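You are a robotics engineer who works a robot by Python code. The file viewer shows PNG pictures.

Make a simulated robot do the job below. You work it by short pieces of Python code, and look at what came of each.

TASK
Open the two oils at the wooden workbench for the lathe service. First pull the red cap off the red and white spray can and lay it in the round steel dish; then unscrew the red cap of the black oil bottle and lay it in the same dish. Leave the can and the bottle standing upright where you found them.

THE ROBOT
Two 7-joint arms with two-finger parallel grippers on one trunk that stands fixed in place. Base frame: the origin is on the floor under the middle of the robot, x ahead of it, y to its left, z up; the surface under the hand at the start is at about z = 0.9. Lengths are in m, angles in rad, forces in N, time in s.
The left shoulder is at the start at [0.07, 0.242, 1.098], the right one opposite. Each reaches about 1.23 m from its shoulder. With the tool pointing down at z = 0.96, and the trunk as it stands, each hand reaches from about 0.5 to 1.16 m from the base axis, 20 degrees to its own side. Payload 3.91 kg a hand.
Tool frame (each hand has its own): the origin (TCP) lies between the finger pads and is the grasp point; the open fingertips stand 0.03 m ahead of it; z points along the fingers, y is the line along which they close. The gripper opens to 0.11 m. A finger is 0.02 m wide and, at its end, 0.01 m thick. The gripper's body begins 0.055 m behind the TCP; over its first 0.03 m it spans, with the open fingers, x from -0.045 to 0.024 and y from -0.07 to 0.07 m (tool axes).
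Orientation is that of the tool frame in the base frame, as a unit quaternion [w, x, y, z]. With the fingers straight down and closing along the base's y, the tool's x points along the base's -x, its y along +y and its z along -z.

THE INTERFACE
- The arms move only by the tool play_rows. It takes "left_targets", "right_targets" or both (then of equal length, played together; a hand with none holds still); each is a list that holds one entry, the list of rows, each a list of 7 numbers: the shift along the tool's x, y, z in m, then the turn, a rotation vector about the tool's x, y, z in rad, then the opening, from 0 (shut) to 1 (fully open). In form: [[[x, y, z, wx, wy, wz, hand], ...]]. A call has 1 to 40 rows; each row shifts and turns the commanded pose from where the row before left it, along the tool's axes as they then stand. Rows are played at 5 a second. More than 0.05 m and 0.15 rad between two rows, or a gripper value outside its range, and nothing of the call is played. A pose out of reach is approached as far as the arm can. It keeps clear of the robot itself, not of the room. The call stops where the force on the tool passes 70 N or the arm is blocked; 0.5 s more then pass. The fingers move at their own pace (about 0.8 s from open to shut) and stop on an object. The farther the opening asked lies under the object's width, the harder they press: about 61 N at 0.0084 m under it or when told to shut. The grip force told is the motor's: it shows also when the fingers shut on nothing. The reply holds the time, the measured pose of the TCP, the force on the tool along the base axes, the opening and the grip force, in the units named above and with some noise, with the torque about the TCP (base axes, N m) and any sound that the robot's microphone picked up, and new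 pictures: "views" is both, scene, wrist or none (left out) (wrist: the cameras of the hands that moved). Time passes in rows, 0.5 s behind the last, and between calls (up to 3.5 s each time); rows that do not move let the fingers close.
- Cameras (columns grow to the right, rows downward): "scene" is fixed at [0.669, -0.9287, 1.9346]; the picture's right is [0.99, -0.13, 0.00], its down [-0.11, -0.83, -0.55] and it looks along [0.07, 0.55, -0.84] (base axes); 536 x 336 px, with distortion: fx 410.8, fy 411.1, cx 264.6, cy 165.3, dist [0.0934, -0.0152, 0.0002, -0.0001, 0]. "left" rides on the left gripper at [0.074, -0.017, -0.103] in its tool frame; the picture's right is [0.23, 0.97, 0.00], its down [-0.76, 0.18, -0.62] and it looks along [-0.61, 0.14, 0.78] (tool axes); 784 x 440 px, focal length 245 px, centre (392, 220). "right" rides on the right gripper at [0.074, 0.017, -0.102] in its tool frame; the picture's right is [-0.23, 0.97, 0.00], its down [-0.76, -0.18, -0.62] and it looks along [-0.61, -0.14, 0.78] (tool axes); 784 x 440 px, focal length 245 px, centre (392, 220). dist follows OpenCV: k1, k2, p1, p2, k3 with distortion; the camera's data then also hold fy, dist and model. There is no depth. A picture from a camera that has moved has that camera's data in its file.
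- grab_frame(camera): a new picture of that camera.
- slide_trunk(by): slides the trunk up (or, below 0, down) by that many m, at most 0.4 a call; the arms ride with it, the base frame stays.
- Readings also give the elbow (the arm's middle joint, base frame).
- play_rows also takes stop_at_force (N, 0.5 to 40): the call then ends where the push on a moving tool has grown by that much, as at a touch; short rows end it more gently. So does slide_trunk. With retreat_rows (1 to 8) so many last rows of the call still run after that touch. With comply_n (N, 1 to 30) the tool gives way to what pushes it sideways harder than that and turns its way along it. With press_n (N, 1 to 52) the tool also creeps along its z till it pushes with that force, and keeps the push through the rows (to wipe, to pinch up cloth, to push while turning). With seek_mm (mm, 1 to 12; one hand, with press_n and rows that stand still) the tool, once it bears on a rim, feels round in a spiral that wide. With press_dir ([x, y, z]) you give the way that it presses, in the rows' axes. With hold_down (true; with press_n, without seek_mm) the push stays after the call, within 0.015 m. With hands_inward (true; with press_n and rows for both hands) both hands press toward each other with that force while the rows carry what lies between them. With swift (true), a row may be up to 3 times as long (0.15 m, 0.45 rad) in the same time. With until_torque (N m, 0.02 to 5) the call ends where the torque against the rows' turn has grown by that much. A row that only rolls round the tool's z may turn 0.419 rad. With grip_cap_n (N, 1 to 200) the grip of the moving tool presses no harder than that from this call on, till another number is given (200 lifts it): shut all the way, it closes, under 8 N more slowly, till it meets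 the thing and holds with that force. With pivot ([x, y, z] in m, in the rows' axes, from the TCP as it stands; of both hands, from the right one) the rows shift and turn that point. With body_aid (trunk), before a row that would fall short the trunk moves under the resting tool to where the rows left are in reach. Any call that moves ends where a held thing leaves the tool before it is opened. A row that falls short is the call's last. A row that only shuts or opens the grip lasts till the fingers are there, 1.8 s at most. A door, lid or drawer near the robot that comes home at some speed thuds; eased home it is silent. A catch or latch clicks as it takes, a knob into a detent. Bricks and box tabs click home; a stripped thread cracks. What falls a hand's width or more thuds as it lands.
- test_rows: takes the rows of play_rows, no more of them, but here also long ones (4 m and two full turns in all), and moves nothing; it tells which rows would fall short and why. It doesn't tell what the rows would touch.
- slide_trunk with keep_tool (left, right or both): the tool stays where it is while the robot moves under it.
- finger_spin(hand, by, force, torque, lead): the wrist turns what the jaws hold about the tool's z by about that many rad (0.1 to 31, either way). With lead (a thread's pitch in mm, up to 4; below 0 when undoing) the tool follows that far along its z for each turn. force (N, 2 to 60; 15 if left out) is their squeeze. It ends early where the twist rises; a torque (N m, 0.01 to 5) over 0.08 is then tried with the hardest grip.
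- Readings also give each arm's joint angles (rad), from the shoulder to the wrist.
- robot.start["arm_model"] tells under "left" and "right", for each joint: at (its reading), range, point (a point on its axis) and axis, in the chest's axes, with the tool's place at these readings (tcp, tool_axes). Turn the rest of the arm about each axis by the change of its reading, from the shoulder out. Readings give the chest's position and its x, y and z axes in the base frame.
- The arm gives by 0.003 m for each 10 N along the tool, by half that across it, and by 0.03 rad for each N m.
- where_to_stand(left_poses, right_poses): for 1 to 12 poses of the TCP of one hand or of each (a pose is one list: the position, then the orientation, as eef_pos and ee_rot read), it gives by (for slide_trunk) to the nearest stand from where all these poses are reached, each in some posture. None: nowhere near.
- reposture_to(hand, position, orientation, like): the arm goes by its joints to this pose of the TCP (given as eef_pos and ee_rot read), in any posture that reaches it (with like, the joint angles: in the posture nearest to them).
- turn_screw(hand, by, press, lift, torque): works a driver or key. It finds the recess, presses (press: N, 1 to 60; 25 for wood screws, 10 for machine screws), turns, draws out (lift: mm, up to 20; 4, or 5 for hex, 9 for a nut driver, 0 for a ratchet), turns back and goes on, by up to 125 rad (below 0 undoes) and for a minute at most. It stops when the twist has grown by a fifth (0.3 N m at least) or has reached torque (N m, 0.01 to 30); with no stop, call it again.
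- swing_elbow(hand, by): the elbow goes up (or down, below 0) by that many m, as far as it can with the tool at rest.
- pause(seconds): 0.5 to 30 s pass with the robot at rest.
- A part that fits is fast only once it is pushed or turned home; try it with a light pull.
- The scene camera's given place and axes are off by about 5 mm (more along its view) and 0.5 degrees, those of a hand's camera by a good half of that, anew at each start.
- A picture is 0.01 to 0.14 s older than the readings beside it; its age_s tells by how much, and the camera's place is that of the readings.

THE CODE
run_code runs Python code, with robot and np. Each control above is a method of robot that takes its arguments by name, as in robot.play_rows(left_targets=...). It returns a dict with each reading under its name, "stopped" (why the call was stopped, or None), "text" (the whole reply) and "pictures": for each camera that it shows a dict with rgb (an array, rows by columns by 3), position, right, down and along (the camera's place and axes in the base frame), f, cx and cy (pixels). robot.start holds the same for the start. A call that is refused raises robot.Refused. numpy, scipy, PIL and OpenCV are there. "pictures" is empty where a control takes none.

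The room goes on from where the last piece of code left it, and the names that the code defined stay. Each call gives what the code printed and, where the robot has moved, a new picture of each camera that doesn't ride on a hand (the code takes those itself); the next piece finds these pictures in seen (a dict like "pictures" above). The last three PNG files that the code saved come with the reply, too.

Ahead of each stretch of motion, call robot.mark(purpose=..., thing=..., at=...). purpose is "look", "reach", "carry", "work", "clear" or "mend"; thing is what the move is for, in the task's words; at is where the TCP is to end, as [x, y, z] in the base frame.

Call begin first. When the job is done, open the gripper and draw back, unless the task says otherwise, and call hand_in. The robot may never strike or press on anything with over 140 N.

Request:
begin()

```text
The code runs in /workdir/runs/start0.
time_s: 0.0
left_eef_pos: [0.8078, -0.0327, 1.2906]
left_ee_rot: [0.0, 0.0, 1.0, 0.001]
left_force: [-0.6, 0.1, -0.8]
left_wrist_torque: [-0.01, 0.0, -0.02]
left_finger_gap: 0.1099
left_grasp_force: 0.2
left_joint angles: [1.869, 0.284, -1.258, 1.318, -1.374, 2.011, -2.019]
left_elbow: [0.571, 0.3609, 1.2662]
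right_eef_pos: [0.3589, -0.5319, 1.3242]
right_ee_rot: [-0.001, 0.0, 1.0, 0.001]
right_force: [-0.4, -0.2, -0.3]
right_wrist_torque: [0.01, 0.0, -0.01]
right_finger_gap: 0.11
right_grasp_force: 0.1
right_joint angles: [0.698, 2.117, -0.052, 2.108, 2.325, -1.892, 0.449]
right_elbow: [-0.0824, -0.7074, 1.3367]
trunk travel left (down, up): [-0.543, 0.397]
chest position: [0.0074, -0.0038, 1.0981]
chest axes: [[1.0, -0.0004, -0.0067], [0.0004, 1.0, 0.0036], [0.0067, -0.0036, 1.0]]
at 0 s; pictures: scene
```

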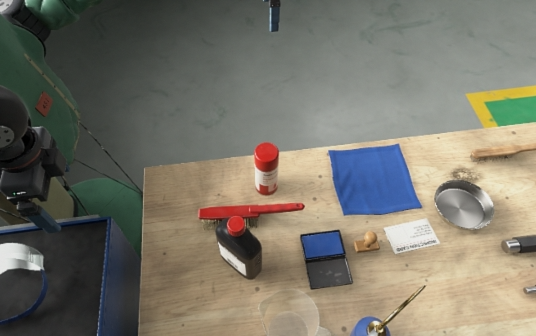

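```python
from PIL import Image
import cv2, json
print(robot.start.keys())
print(robot.start['arm_model'])
P={}
for c in ['scene','left','right']:
    r=robot.grab_frame(camera=c)
    p=r['pictures'][c]
    P[c]=p
    print(c,{k:v for k,v in p.items() if k!='rgb'})
    im=Image.fromarray(p['rgb'])
    s=3 if c=='scene' else 2
    im.resize((im.width*s,im.height*s),Image.BICUBIC).save(c+'.png')
```

```text
dict_keys(['stopped', 'text', 'time_s', 'left_eef_pos', 'left_ee_rot', 'left_force', 'left_wrist_torque', 'left_finger_gap', 'left_grasp_force', 'left_joint angles', 'left_elbow', 'right_eef_pos', 'right_ee_rot', 'right_force', 'right_wrist_torque', 'right_finger_gap', 'right_grasp_force', 'right_joint angles', 'right_elbow', 'trunk travel left (down, up)', 'chest position', 'chest axes', 'pictures', 'arm_model'])
{'left': {'at': [1.86925, 0.28519, -1.25891, 1.31807, -1.37445, 2.01132, -2.01882], 'range': [[-1.15192, 2.96706], [-0.40143, 2.56563], [-2.56563, 2.56563], [0.03491, 2.51327], [-2.86234, 2.86234], [-2.00713, 2.00713], [-3.00197, 3.00197]], 'point': [[0.0627, 0.1598, 0.0006], [0.0627, 0.2465, 0.0003], [0.2112, 0.2923, 0.0469], [0.5637, 0.3653, 0.1696], [0.6568, 0.2541, 0.2462], [0.7881, -0.0217, 0.3943], [0.7888, -0.022, 0.3393]], 'axis': [[0.0, -1.0, 0.0036], [-0.3005, 0.0035, 0.9538], [-0.9153, -0.2823, -0.2873], [0.3683, -0.2977, -0.8807], [-0.3867, 0.8124, -0.4364], [0.9011, 0.4336, 0.0087], [-0.0127, 0.0062, 0.9999]], 'slides': [False, False, False, False, False, False, False], 'tcp': [0.7905, -0.0228, 0.2043], 'tool_axes': [[-0.9999, -0.0005, -0.0127], [-0.0004, 1.0, -0.0062], [0.0127, -0.0062, -0.9999]]}, 'right': {'at': [0.69831, 2.11708, -0.05236, 2.10801, 2.32408, -1.89194, 0.44925], 'range': [[-1.15192, 2.96706], [-0.40143, 2.56563], [-2.56563, 2.56563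], [0.03491, 2.51327], [-2.86234, 2.86234], [-2.00713, 2.00713], [-3.00197, 3.00197]], 'point': [[0.0626, -0.1519, 0.0017], [0.0626, -0.2385, 0.002], [0.008, -0.3769, 0.0667], [-0.0901, -0.7008, 0.2404], [0.05, -0.6622, 0.3163], [0.3387, -0.5213, 0.4259], [0.3394, -0.5217, 0.371]], 'axis': [[0.0, -1.0, 0.0036], [-0.7616, -0.0023, -0.6481], [-0.3367, -0.853, 0.3987], [-0.5132, 0.5212, 0.6819], [0.8506, 0.4151, 0.3229], [0.4347, -0.9005, 0.0123], [0.0123, -0.0077, -0.9999]], 'slides': [False, False, False, False, False, False, False], 'tcp': [0.3411, -0.5227, 0.236], 'tool_axes': [[-0.9999, -0.0006, -0.0123], [-0.0005, 1.0, -0.0077], [0.0123, -0.0077, -0.9999]]}}
scene {'position': array([ 0.669 , -0.9287,  1.9346]), 'right': array([ 0.9909, -0.1343,  0.    ]), 'down': array([-0.1122, -0.8275, -0.5501]), 'along': array([ 0.0739,  0.5451, -0.8351]), 'f': 410.8, 'cx': 264.6, 'cy': 165.3, 'fy': 411.1, 'dist': array([ 0.0934, -0.0152,  0.0002, -0.0001,  0.    ]), 'model': 'radial', 'age_s': 0.096}
left {'position': array([ 0.734 , -0.049 ,  1.3901]), 'right': array([-2.282e-01,  9.736e-01, -7.000e-04]), 'down': array([0.762 , 0.1791, 0.6223]), 'along': array([ 0.606 ,  0.1415, -0.7827]), 'f': 245.0, 'cx': 392.0, 'cy': 220.0, 'age_s': 0.092}
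right {'position': array([ 0.286 , -0.5155,  1.4271]), 'right': array([ 0.2274,  0.9738, -0.0011]), 'down': array([ 0.7626, -0.1774,  0.6219]), 'along': array([ 0.6055, -0.1423, -0.7831]), 'f': 245.0, 'cx': 392.0, 'cy': 220.0, 'age_s': 0.095}
at 0 s; pictures: scene.png, left.png, right.png
```

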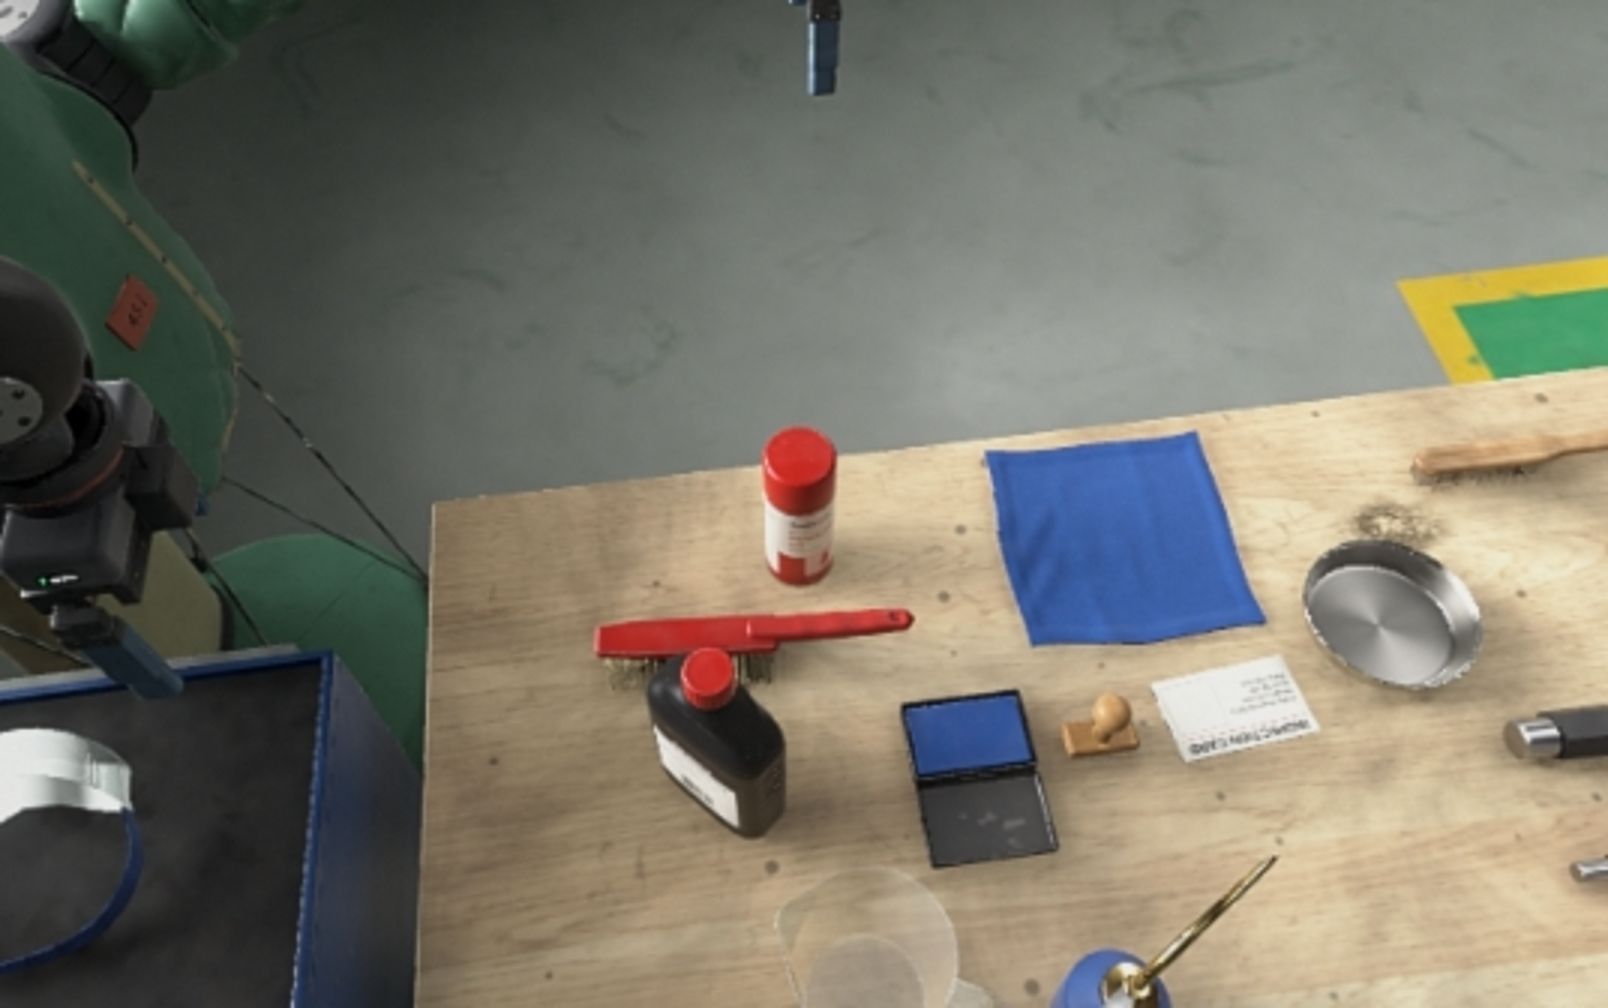

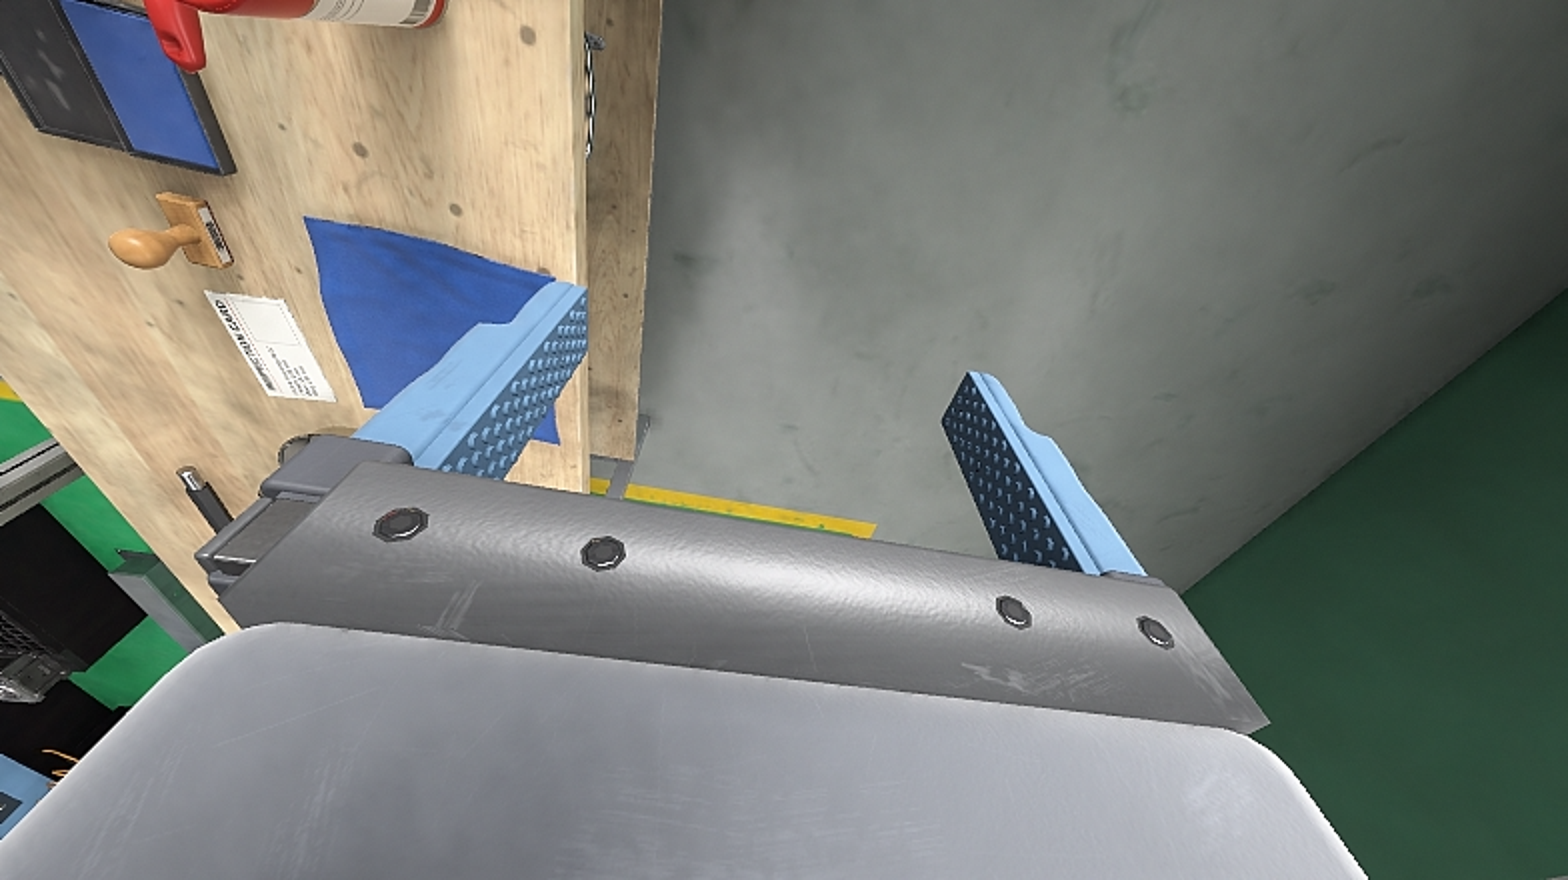

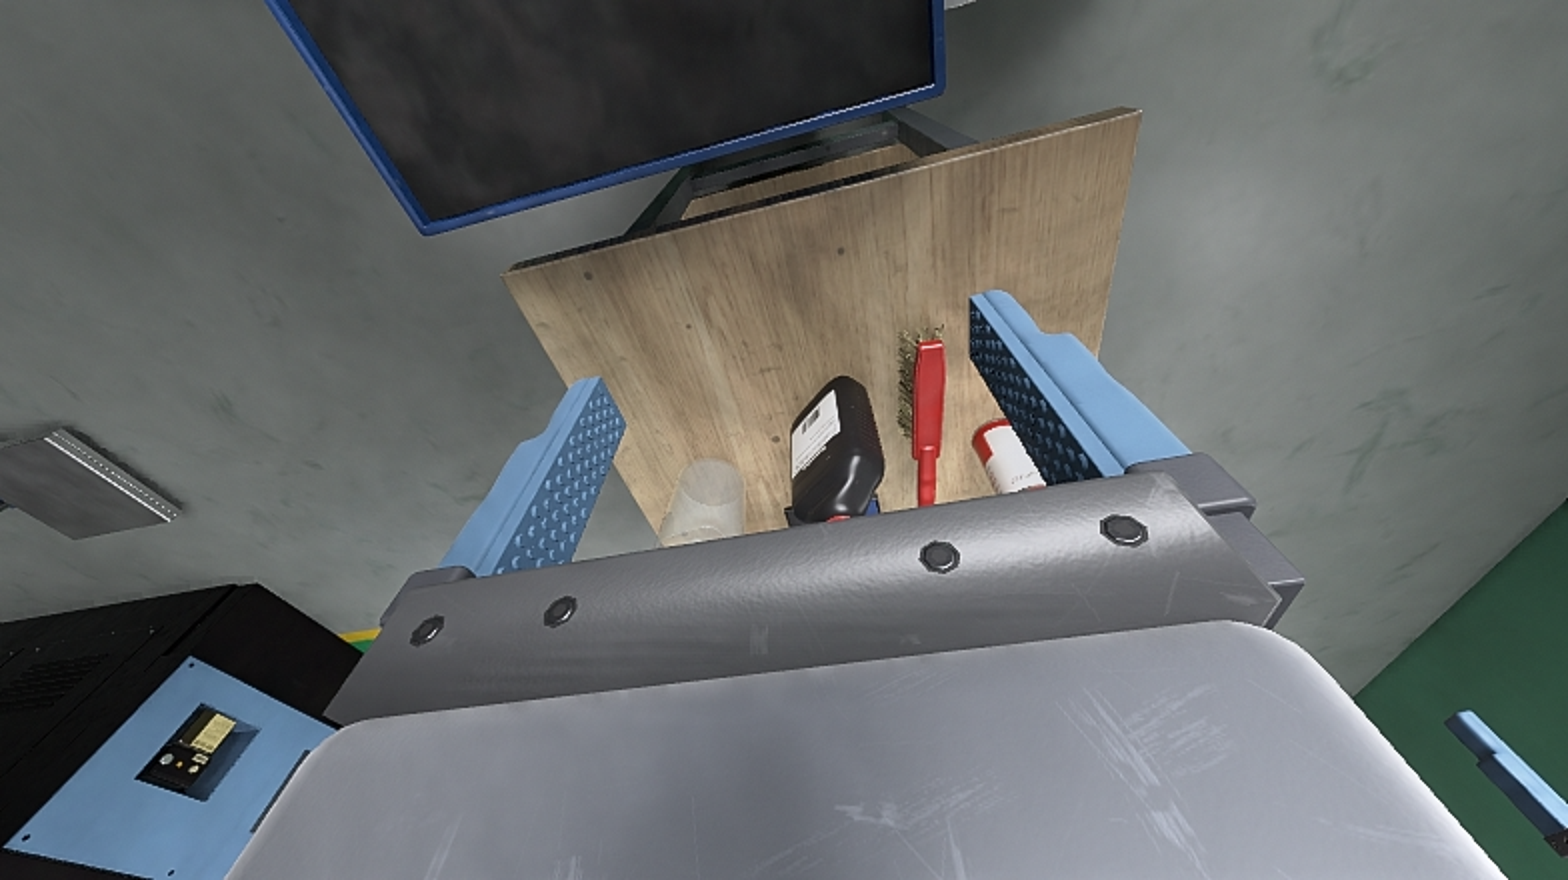

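```python
from scipy.spatial.transform import Rotation as Rot
def ray(p,u,v):
    if 'dist' in p and p['dist'] is not None:
        K=np.array([[p['f'],0,p['cx']],[0,p.get('fy',p['f']),p['cy']],[0,0,1]])
        x,y=cv2.undistortPoints(np.array([[[u,v]]],float),K,np.array(p['dist'],float))[0,0]
    else:
        x=(u-p['cx'])/p['f'];y=(v-p['cy'])/p['f']
    d=np.array(p['right'])*x+np.array(p['down'])*y+np.array(p['along'])
    return np.array(p['position'],float),d/np.linalg.norm(d)
def onz(p,u,v,z):
    o,d=ray(p,u,v);return o+d*(z-o[2])/d[2]
def proj(p,X):
    X=np.atleast_2d(X)-p['position']
    x=X@p['right'];y=X@p['down'];z=X@p['along']
    x=x/z;y=y/z
    if 'dist' in p:
        k1,k2,p1,p2,k3=p['dist'];r2=x*x+y*y
        k=1+k1*r2+k2*r2*r2+k3*r2**3
        x,y=x*k+2*p1*x*y+p2*(r2+2*x*x),y*k+p1*(r2+2*y*y)+2*p2*x*y
    return np.stack([p['cx']+p['f']*x,p['cy']+p.get('fy',p['f'])*y],-1)
def tri(*obs):
    A=np.zeros((3,3));b=np.zeros(3);rs=[]
    for p,u,v in obs:
        o,d=ray(p,u,v);M=np.eye(3)-np.outer(d,d);A+=M;b+=M@o;rs.append((o,M))
    X=np.linalg.solve(A,b)
    return X.round(4),[round(float(np.linalg.norm(M@(X-o))),4) for o,M in rs]
from PIL import ImageDraw
def crop(p,box,s,name,pts=None,grid=10):
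    im=Image.fromarray(p['rgb']).crop(box); im=im.resize((im.width*s,im.height*s),Image.BICUBIC)
    d=ImageDraw.Draw(im)
    if grid:
        for u in range((box[0]//grid+1)*grid,box[2],grid):
            x=(u-box[0]+.5)*s; d.line([(x,0),(x,8)],fill=(255,255,0)); d.text((x+2,8),str(u),fill=(0,255,0))
        for v in range((box[1]//grid+1)*grid,box[3],grid):
            y=(v-box[1]+.5)*s; d.line([(0,y),(8,y)],fill=(255,255,0)); d.text((10,y-5),str(v),fill=(0,255,0))
    if pts is not None:
        for u,v in proj(p,pts):
            x=(u-box[0]+.5)*s;y=(v-box[1]+.5)*s; d.ellipse([x-1.5,y-1.5,x+1.5,y+1.5],fill=(0,255,255))
    im.save(name)
S,L,R=P['scene'],P['left'],P['right']
s3=lambda u,v:(S,(u+.5)/3-.5,(v+.5)/3-.5)
l2=lambda u,v:(L,(u+.5)/2-.5,(v+.5)/2-.5)
r2=lambda u,v:(R,(u+.5)/2-.5,(v+.5)/2-.5)
print('corner',tri(s3(434,503),r2(1141,112)))
print('knot',tri(s3(494,761),r2(841,251)))
print('knot',tri(s3(772,867),r2(776,439)))
print('knot',tri(s3(548,974),r2(689,326)))
print('knotL',tri(s3(944,596),l2(360,149)))
print('knotL',tri(s3(960,529),l2(456,210)))
print('cloth',tri(s3(1031,645),l2(304,217)))
print('card',tri(s3(1152,685),l2(284,299)))
print('card',tri(s3(1186,762),l2(205,290)))
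# average scene
ims=[robot.grab_frame(camera='scene')['pictures']['scene']['rgb'].astype(float) for i in range(8)]
S0=dict(S);S0['rgb']=np.mean(ims,0).round().astype(np.uint8)
crop(S0,(235,130,305,205),12,'a.png')
crop(S0,(200,200,280,290),11,'b.png')
crop(S0,(420,165,510,240),11,'c.png')
```

```text
corner (array([ 0.4021, -0.2089,  0.8925]), [0.0014, 0.0014])
knot (array([ 0.4615, -0.4935,  0.8989]), [0.0026, 0.0026])
knot (array([ 0.6904, -0.6195,  0.9005]), [0.0032, 0.0032])
knot (array([ 0.5048, -0.6774,  0.9027]), [0.0033, 0.0033])
knotL (array([ 0.8829, -0.3884,  0.9067]), [0.0019, 0.0019])
knotL (array([ 0.9148, -0.3169,  0.9065]), [0.0006, 0.0006])
cloth (array([ 0.9516, -0.4512,  0.9113]), [0.0009, 0.0009])
card (array([ 1.0477, -0.5031,  0.908 ]), [0.0029, 0.0029])
card (array([ 1.0548, -0.5766,  0.9087]), [0.0028, 0.0028])
at 0 s; pictures: a.png, b.png, c.png
```

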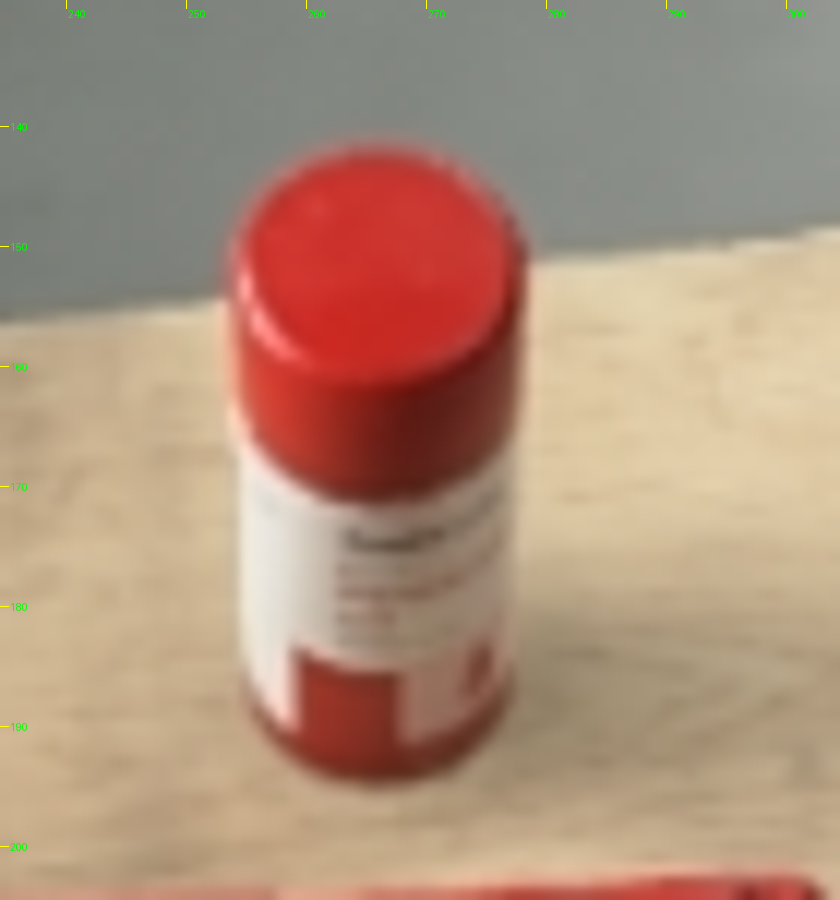

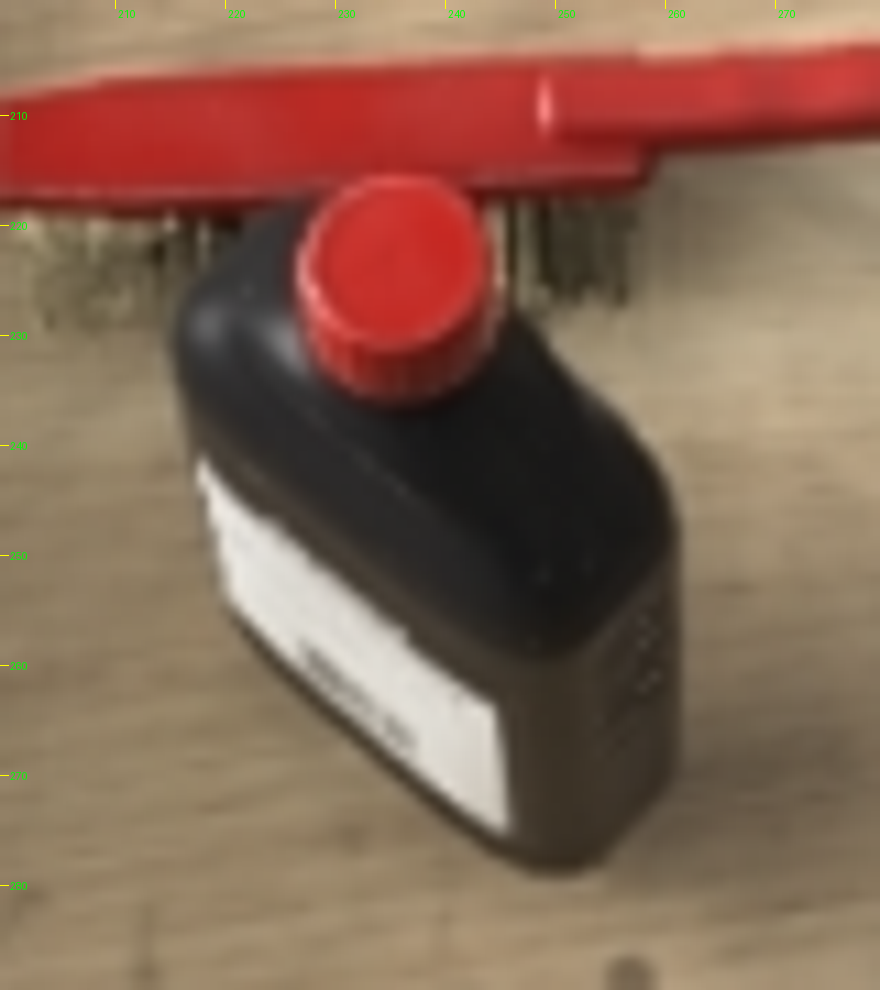

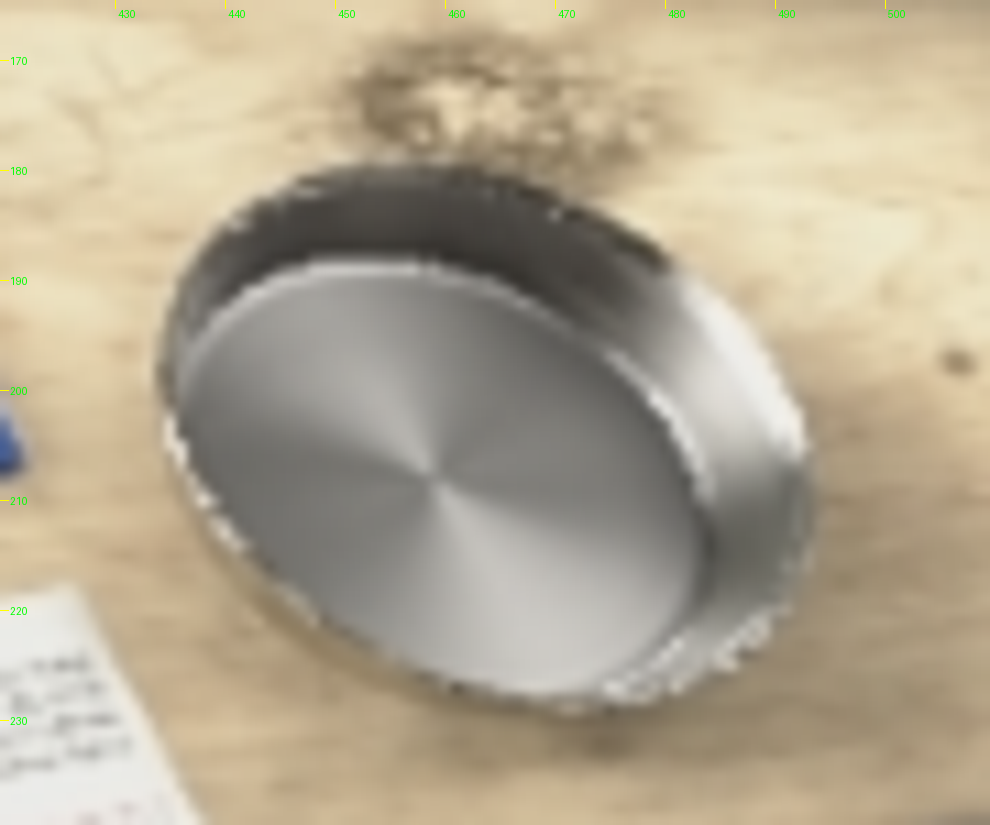

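```python
from scipy.optimize import least_squares
ZT=0.903
def circ(c,r,z,n=48):
    t=np.linspace(0,2*np.pi,n,endpoint=False);return np.stack([c[0]+r*np.cos(t),c[1]+r*np.sin(t),np.full(n,z)],-1)
b=onz(S,266,194.8,ZT);print('can near bottom',b, onz(S,254.7,185.5,ZT),onz(S,277.3,185.5,ZT))
rc=0.0325
d=b[:2]-S['position'][:2];d/=np.linalg.norm(d);cc=b[:2]+d*rc;print(cc)
for z in [1.05,1.06,1.07,1.08,1.09,1.10]:
    print(z,onz(S,266,151.3,z).round(4),np.linalg.norm(onz(S,253.7,152,z)-onz(S,278.3,152,z)).round(4))
for z in [1.0,1.01,1.02,1.03,1.04]:
    print('capbottom',z,onz(S,266,171.5,z).round(4))
print('dish',onz(S,459,208.2,ZT+.002))
pts=[(456,179.3),(434,197),(439,212),(453,223.5),(471,229),(488,222.5),(493.5,210),(488,195),(475,184),(440.5,185)]
for z in [.92,.93,.94]:
    Q=np.array([onz(S,u,v,z) for u,v in pts])
    f=least_squares(lambda a:np.hypot(Q[:,0]-a[0],Q[:,1]-a[1])-a[2],[1.3,-.5,.07]);print(z,f.x,np.abs(f.fun).max())
print('bottle base',[onz(S,u,v,ZT).round(4) for u,v in [(221,257),(233,267),(245,277.5),(250,279.3),(255,277),(261,270)]])
for z in [1.05,1.07,1.09,1.11,1.13]:
    print(z,onz(S,235.3,223.3,z).round(4),np.linalg.norm(onz(S,226.3,224,z)-onz(S,244.5,224,z)).round(4))
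crop(R,(370,160,550,280),6,'a.png')
crop(L,(50,0,250,60),6,'b.png',pts=np.vstack([circ(cc,rc,ZT),circ(cc,rc,1.03),circ(cc,rc,1.075)]))
```

```text
can near bottom [ 0.75066024 -0.35626125  0.903     ] [ 0.7222673  -0.32120915  0.903     ] [ 0.78747741 -0.33004554  0.903     ]
[ 0.75525001 -0.32408697]
1.05 [ 0.7569 -0.308   1.05  ] 0.0648
1.06 [ 0.7559 -0.315   1.06  ] 0.0641
1.07 [ 0.7549 -0.322   1.07  ] 0.0633
1.08 [ 0.7539 -0.3291  1.08  ] 0.0626
1.09 [ 0.7529 -0.3361  1.09  ] 0.0619
1.1 [ 0.7519 -0.3431  1.1   ] 0.0611
capbottom 1.0 [ 0.7528 -0.339   1.    ]
capbottom 1.01 [ 0.7519 -0.3453  1.01  ]
capbottom 1.02 [ 0.751  -0.3516  1.02  ]
capbottom 1.03 [ 0.7501 -0.3579  1.03  ]
capbottom 1.04 [ 0.7492 -0.3642  1.04  ]
dish [ 1.27204007 -0.46873233  0.905     ]
0.92 [ 1.28112552 -0.46170044  0.07576162] 0.0017805785631194865
0.93 [ 1.27509235 -0.46630324  0.0750149 ] 0.001763029039326236
0.94 [ 1.26905918 -0.47090603  0.07426819] 0.0017454793222246995
bottle base [array([ 0.6091, -0.5237,  0.903 ]), array([ 0.6377, -0.5545,  0.903 ]), array([ 0.6654, -0.5857,  0.903 ]), array([ 0.6774, -0.592 ,  0.903 ]), array([ 0.6906, -0.5879,  0.903 ]), array([ 0.708 , -0.5721,  0.903 ])]
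1.05 [ 0.657  -0.5039  1.05  ] 0.0428
1.07 [ 0.6573 -0.5135  1.07  ] 0.0418
1.09 [ 0.6575 -0.5231  1.09  ] 0.0408
1.11 [ 0.6578 -0.5327  1.11  ] 0.0399
1.13 [ 0.6581 -0.5423  1.13  ] 0.0389
at 0 s; pictures: a.png, b.png
```

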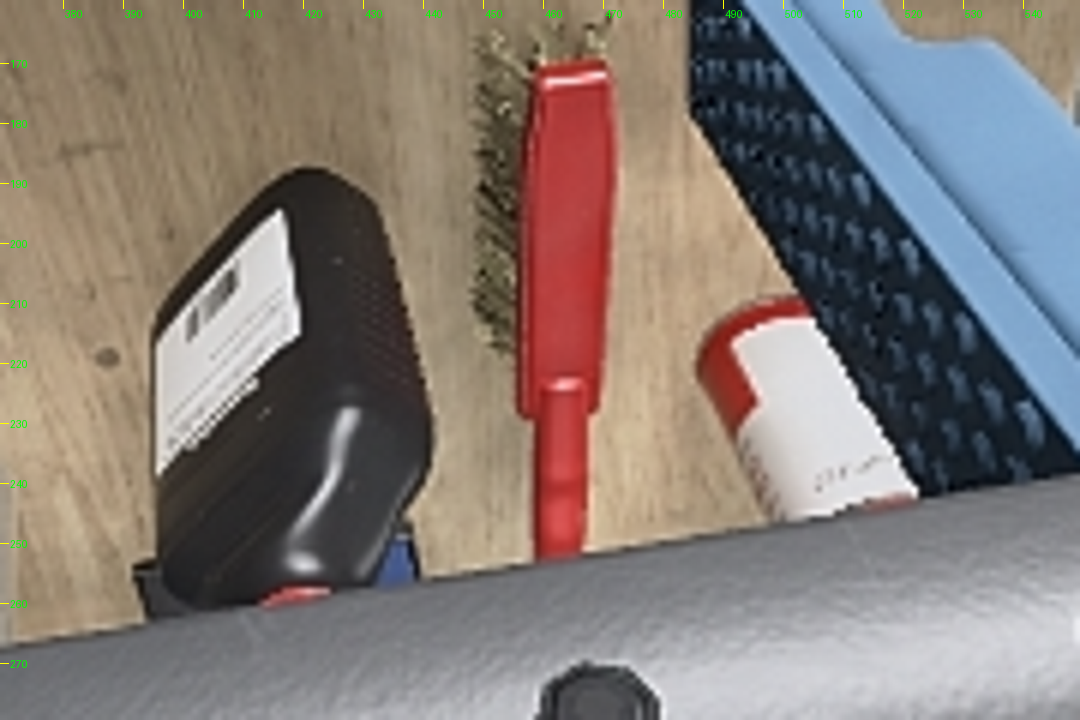

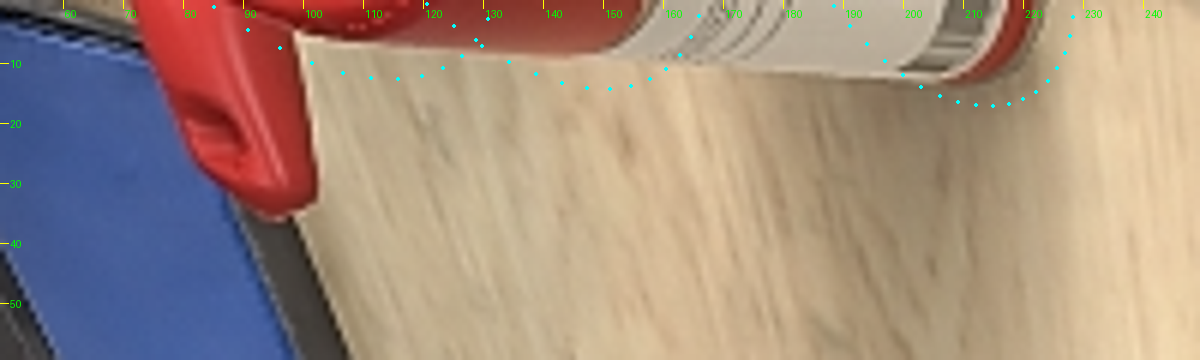

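```python
pts=[(451,188.3),(442,191.5),(436,199),(461,189.3),(470,193.3),(479,200.5),(484,211),(482.5,220),(476,226.5)]
for z in [.903,.906]:
    Q=np.array([onz(S,u,v,z) for u,v in pts])
    f=least_squares(lambda a:np.hypot(Q[:,0]-a[0],Q[:,1]-a[1])-a[2],[1.3,-.5,.07]);print(z,f.x,np.abs(f.fun).max())
def Rm(yaw,pitch,roll=0):
    # tool z heading yaw (deg), pitched down by pitch; tool x (camera side) up for roll 0
    y,p=np.radians([yaw,pitch])
    z=np.array([np.cos(y)*np.cos(p),np.sin(y)*np.cos(p),-np.sin(p)])
    x=np.array([np.cos(y)*np.sin(p),np.sin(y)*np.sin(p),np.cos(p)])
    M=np.stack([x,np.cross(z,x),z],1)
    return M@Rot.from_rotvec([0,0,np.radians(roll)]).as_matrix()
def quat(M):
    q=Rot.from_matrix(M).as_quat();return [float(q[3]),float(q[0]),float(q[1]),float(q[2])]
def mat(q): return Rot.from_quat([q[1],q[2],q[3],q[0]]).as_matrix()
for p in [15,25,35,45,60,90]:
    for x in [1.2,1.23,1.25,1.27]:
        r=robot.where_to_stand(right_poses=[[x,-0.465,0.945]+quat(Rm(-11,p))])
        print(p,x,r['text'][:150].replace('\n',' '))
crop(L,(80,130,300,280),5,'a.png',pts=circ((1.273,-.468),.075,.932))
crop(S0,(0,0,160,336),4,'b.png',grid=20)
crop(S0,(250,0,300,45),16,'c.png',pts=np.array([[0.8078+a,-0.0327+b,1.2606] for a in(-.01,.01) for b in (-.055,-.065)]))
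```

```text
0.903 [ 1.27486011 -0.46699685  0.06240939] 0.0007861356546207468
0.906 [ 1.27309821 -0.46833953  0.0622279 ] 0.0007838493493189727
15 1.2 by: 0.0
15 1.23 by: None
15 1.25 by: None
15 1.27 by: None
25 1.2 by: 0.0
25 1.23 by: None
25 1.25 by: None
25 1.27 by: None
35 1.2 by: None
35 1.23 by: None
35 1.25 by: None
35 1.27 by: None
45 1.2 by: None
45 1.23 by: None
45 1.25 by: None
45 1.27 by: None
60 1.2 by: None
60 1.23 by: None
60 1.25 by: None
60 1.27 by: None
90 1.2 by: None
90 1.23 by: None
90 1.25 by: None
90 1.27 by: None
at 0 s; pictures: scene, a.png, b.png, c.png
```

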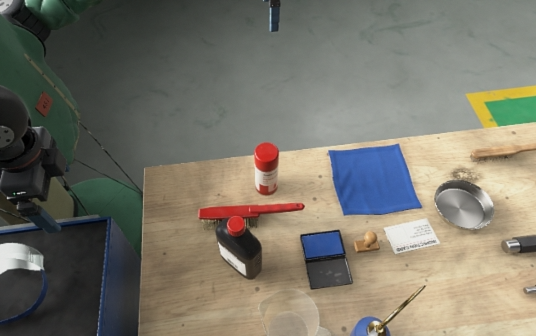

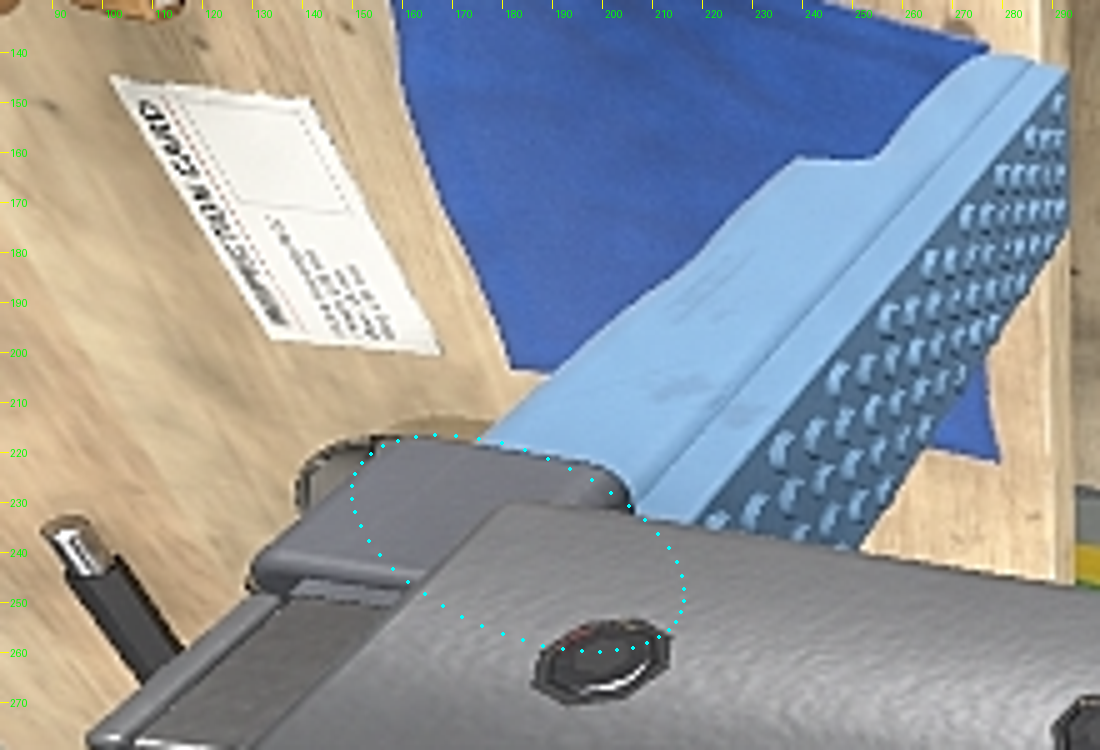

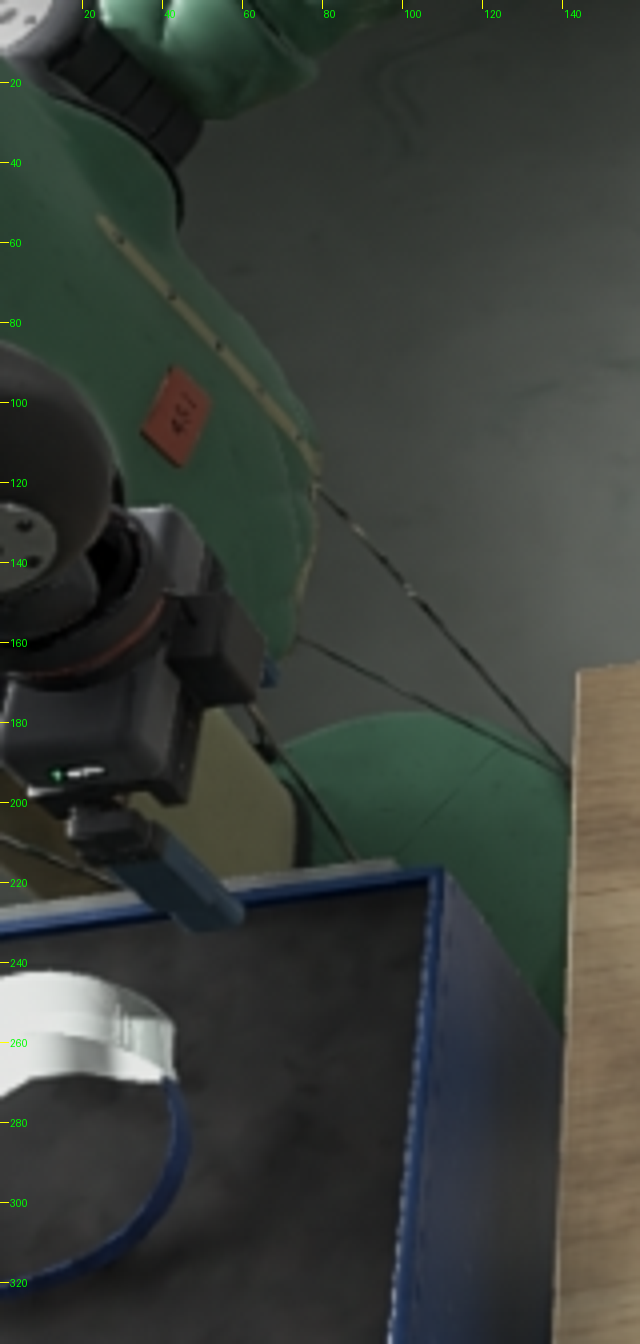

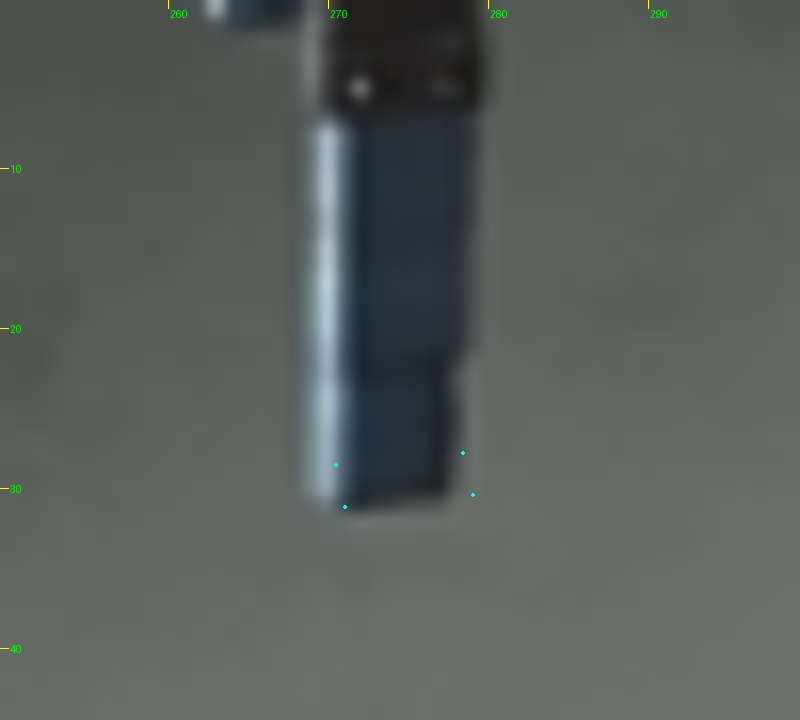

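```python
crop(S0,(300,135,450,265),8,'a.png')
crop(S0,(480,225,536,305),10,'b.png')
crop(L,(0,0,300,150),5,'c.png')
```

```text
at 0 s; pictures: a.png, b.png, c.png
```

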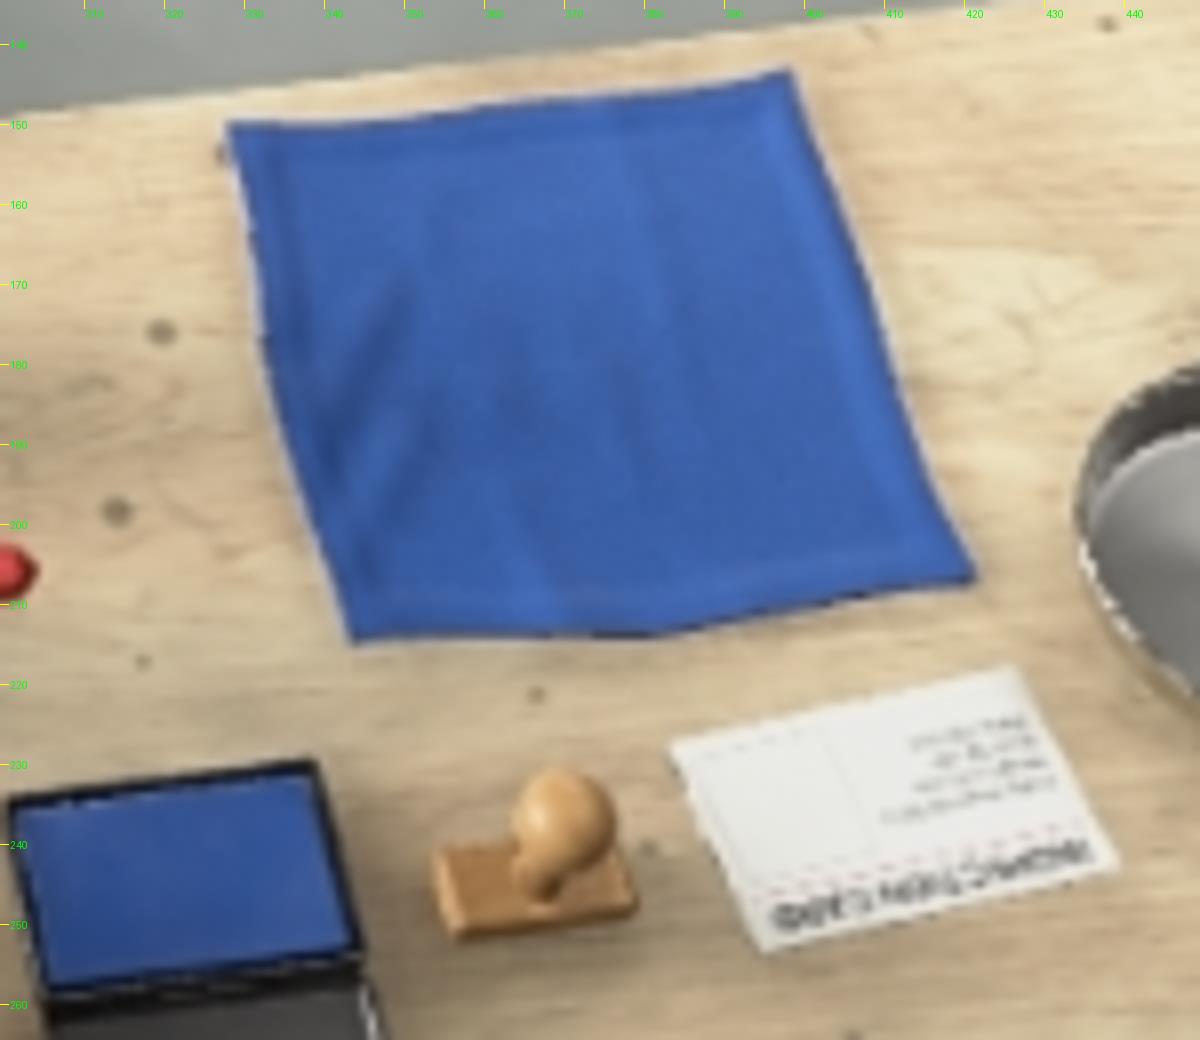

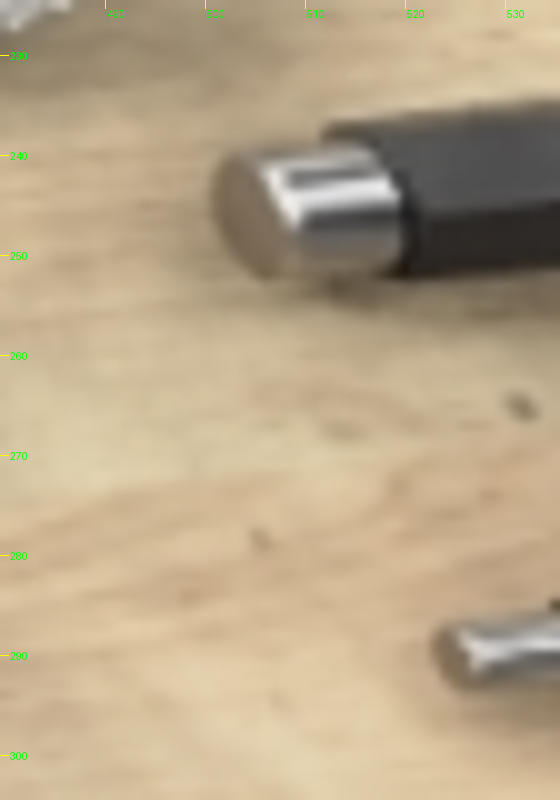

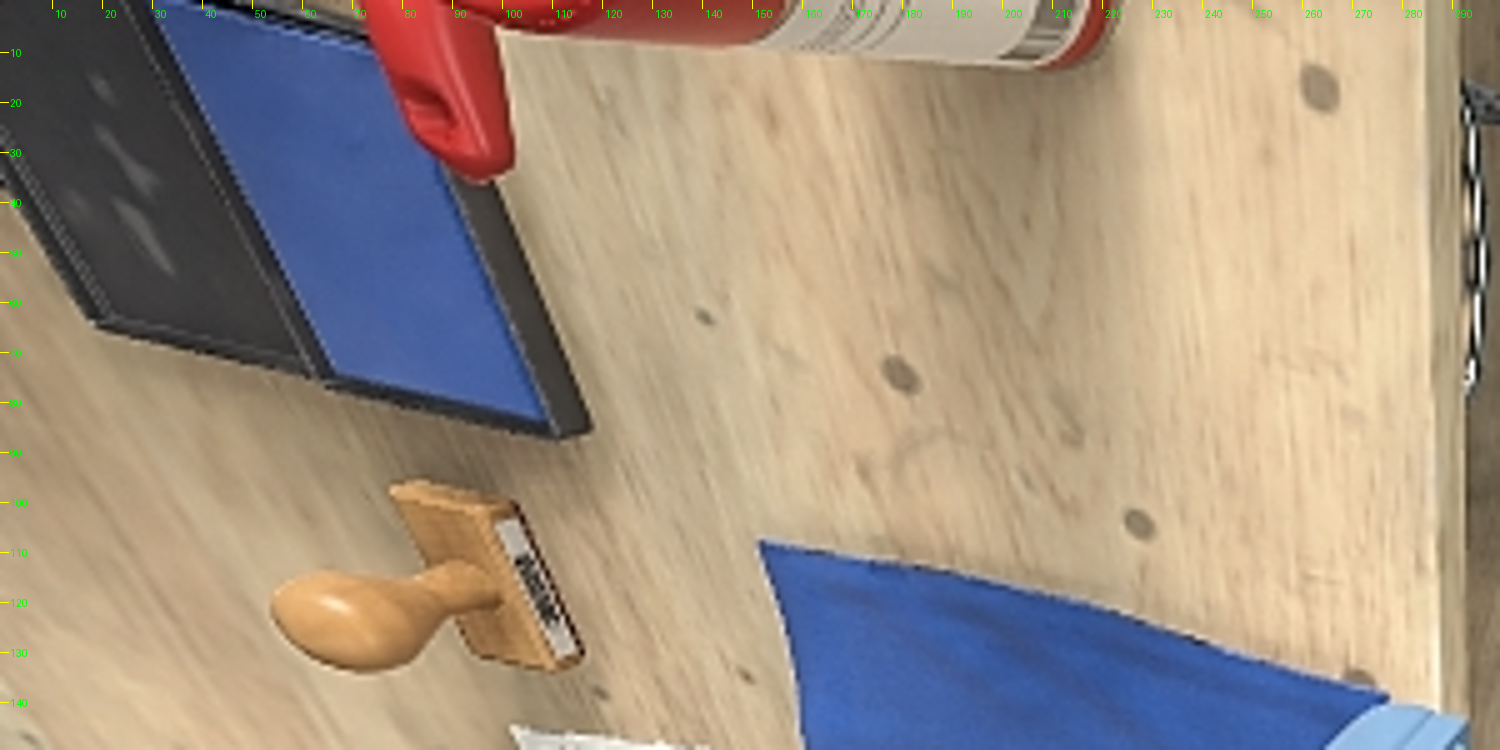

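```python
def cp(box0,s): return lambda x,y:((x)/s+box0[0]-.5,(y)/s+box0[1]-.5)
a=cp((300,135),8); c=cp((0,0),5); e=cp((80,130),5)
# (scene uv, cam, uv, height over table or None)
corr=[(a(117,511),'L',c(901,375),0),(a(161,332),'L',c(1139,524),0),(a(143,661),'L',c(705,317),0),(a(537,694),'L',c(747,676),0),(a(649,848),'L',c(601,693),0),
(a(667,745),'L',e(308,99),0.0005),(a(763,953),'L',e(110,74),.0005),(a(1121,869),'L',e(272,339),.0005),(a(1015,665),'L',e(441,355),.0005),
(a(352,645),'L',c(758,540),None),(a(978,580),'L',e(511,369),None),(a(793,68),'L',e(1000,464),None),(a(564,818),'L',c(345,620),None),
(s3(434,503)[1:],'R',r2(1141,112)[1:],-0.001),(s3(494,761)[1:],'R',r2(841,251)[1:],0),(s3(772,867)[1:],'R',r2(776,439)[1:],0),(s3(548,974)[1:],'R',r2(689,326)[1:],0)]
def adj(p,d):
    # d: shift in camera axes, rotvec in camera axes
    q=dict(p);M=np.stack([p['right'],p['down'],p['along']],1)
    q['position']=np.array(p['position'])+M@d[:3];M2=M@Rot.from_rotvec(d[3:6]).as_matrix()
    q['right'],q['down'],q['along']=M2.T;return q
def res(x):
    cams={'S':adj(S,x[:6]),'L':adj(L,x[6:12]),'R':adj(R,x[12:18])};zt=x[18];X=x[19:].reshape(-1,3);r=[]
    for (uv,cn,uv2,h),Xi in zip(corr,X):
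        r+=list((proj(cams['S'],Xi)[0]-uv)/.35)+list((proj(cams[cn],Xi)[0]-uv2)/.5)
        if h is not None:r.append((Xi[2]-zt-h)/.0007)
    r+=list((proj(cams['S'],[0.8078,-0.0327-.065,1.2606])[0]-[273.7,31])/.6)
    r+=list(x[:6]/[.004,.004,.007,.006,.006,.006])+list(x[6:12]/[.002,.002,.004,.004,.004,.004])+list(x[12:18]/[.002,.002,.004,.004,.004,.004])
    return np.array(r)
x0=np.r_[np.zeros(18),.9,np.concatenate([onz(S,*c_[0],.9) for c_ in corr])]
f=least_squares(res,x0);x=f.x;sd=np.sqrt(np.diag(np.linalg.inv(f.jac.T@f.jac)))
print(x[:19].round(4),sd[18],np.abs(f.fun).max());print(x[19:].reshape(-1,3).round(4))
DS,DL,DR=x[:6],x[6:12],x[12:18];ZT=x[18]
S1,L1,R1=adj(S0,DS),adj(L,DL),adj(R,DR)
rim=[(456,179.3),(434,197),(439,212),(453,223.5),(471,229),(488,222.5),(493.5,210),(488,195),(475,184),(440.5,185)]
rimL=[e(298,490),e(305,465),e(335,443),e(375,436)]
def rr(a):
    Q=np.array([onz(S1,u,v,a[3]) for u,v in rim]+[onz(L1,u,v,a[3]) for u,v in rimL])
    return np.hypot(Q[:,0]-a[0],Q[:,1]-a[1])-a[2]
f=least_squares(rr,[1.27,-.47,.075,.93]);print('rim',f.x,np.abs(f.fun).max())
for z in [.9,.905,.91,.915,.92]:print(onz(S1,459,208.2,z))
b=onz(S1,266,194.8,ZT);d=b[:2]-S1['position'][:2];d/=np.linalg.norm(d);cc=b[:2]+d*.0315;print(cc)
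for z in [1.06,1.07,1.08]:print(onz(S1,266,151.3,z))
crop(L1,(50,0,250,60),6,'b.png',pts=np.vstack([circ(cc,.0315,ZT),circ(cc,.0315,1.025),circ(cc,.0315,1.072)]))
crop(R1,(370,160,550,280),6,'a.png',pts=np.vstack([circ(cc,.0315,ZT),circ(cc,.0315,1.025)]))
```

```text
[-0.000e+00  1.200e-03 -7.200e-03 -7.000e-04  4.000e-04  6.200e-03
 -4.000e-04  4.000e-04  3.100e-03  1.900e-03  3.100e-03 -3.400e-03
  9.000e-04  6.000e-04  1.000e-04 -1.400e-03  1.100e-03  3.000e-03
  9.019e-01] 0.0033592538530404503 1.1120447922143057
[[ 0.8852 -0.3893  0.9019]
 [ 0.9169 -0.3178  0.9019]
 [ 0.8819 -0.4485  0.9018]
 [ 1.0132 -0.4791  0.9018]
 [ 1.0343 -0.5386  0.9017]
 [ 1.0503 -0.5046  0.9027]
 [ 1.0583 -0.5797  0.9025]
 [ 1.1841 -0.5661  0.9025]
 [ 1.1763 -0.4912  0.9027]
 [ 0.9544 -0.4539  0.9047]
 [ 1.1743 -0.459   0.9059]
 [ 1.1823 -0.2357  0.9045]
 [ 0.9887 -0.5493  0.9635]
 [ 0.4024 -0.2126  0.9009]
 [ 0.4607 -0.494   0.9019]
 [ 0.6898 -0.6208  0.9018]
 [ 0.5037 -0.6779  0.9021]]
rim [ 1.2689274  -0.47837936  0.07433177  0.94133235] 0.0016524650369071775
[ 1.27547436 -0.47346292  0.9       ]
[ 1.27255513 -0.47567526  0.905     ]
[ 1.26963591 -0.47788759  0.91      ]
[ 1.26671669 -0.48009993  0.915     ]
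[ 1.26379746 -0.48231227  0.92      ]
[ 0.75474511 -0.32738281]
[ 0.75624804 -0.31719151  1.06      ]
[ 0.7552486  -0.32419662  1.07      ]
[ 0.75424916 -0.33120172  1.08      ]
at 0 s; pictures: b.png, a.png
```

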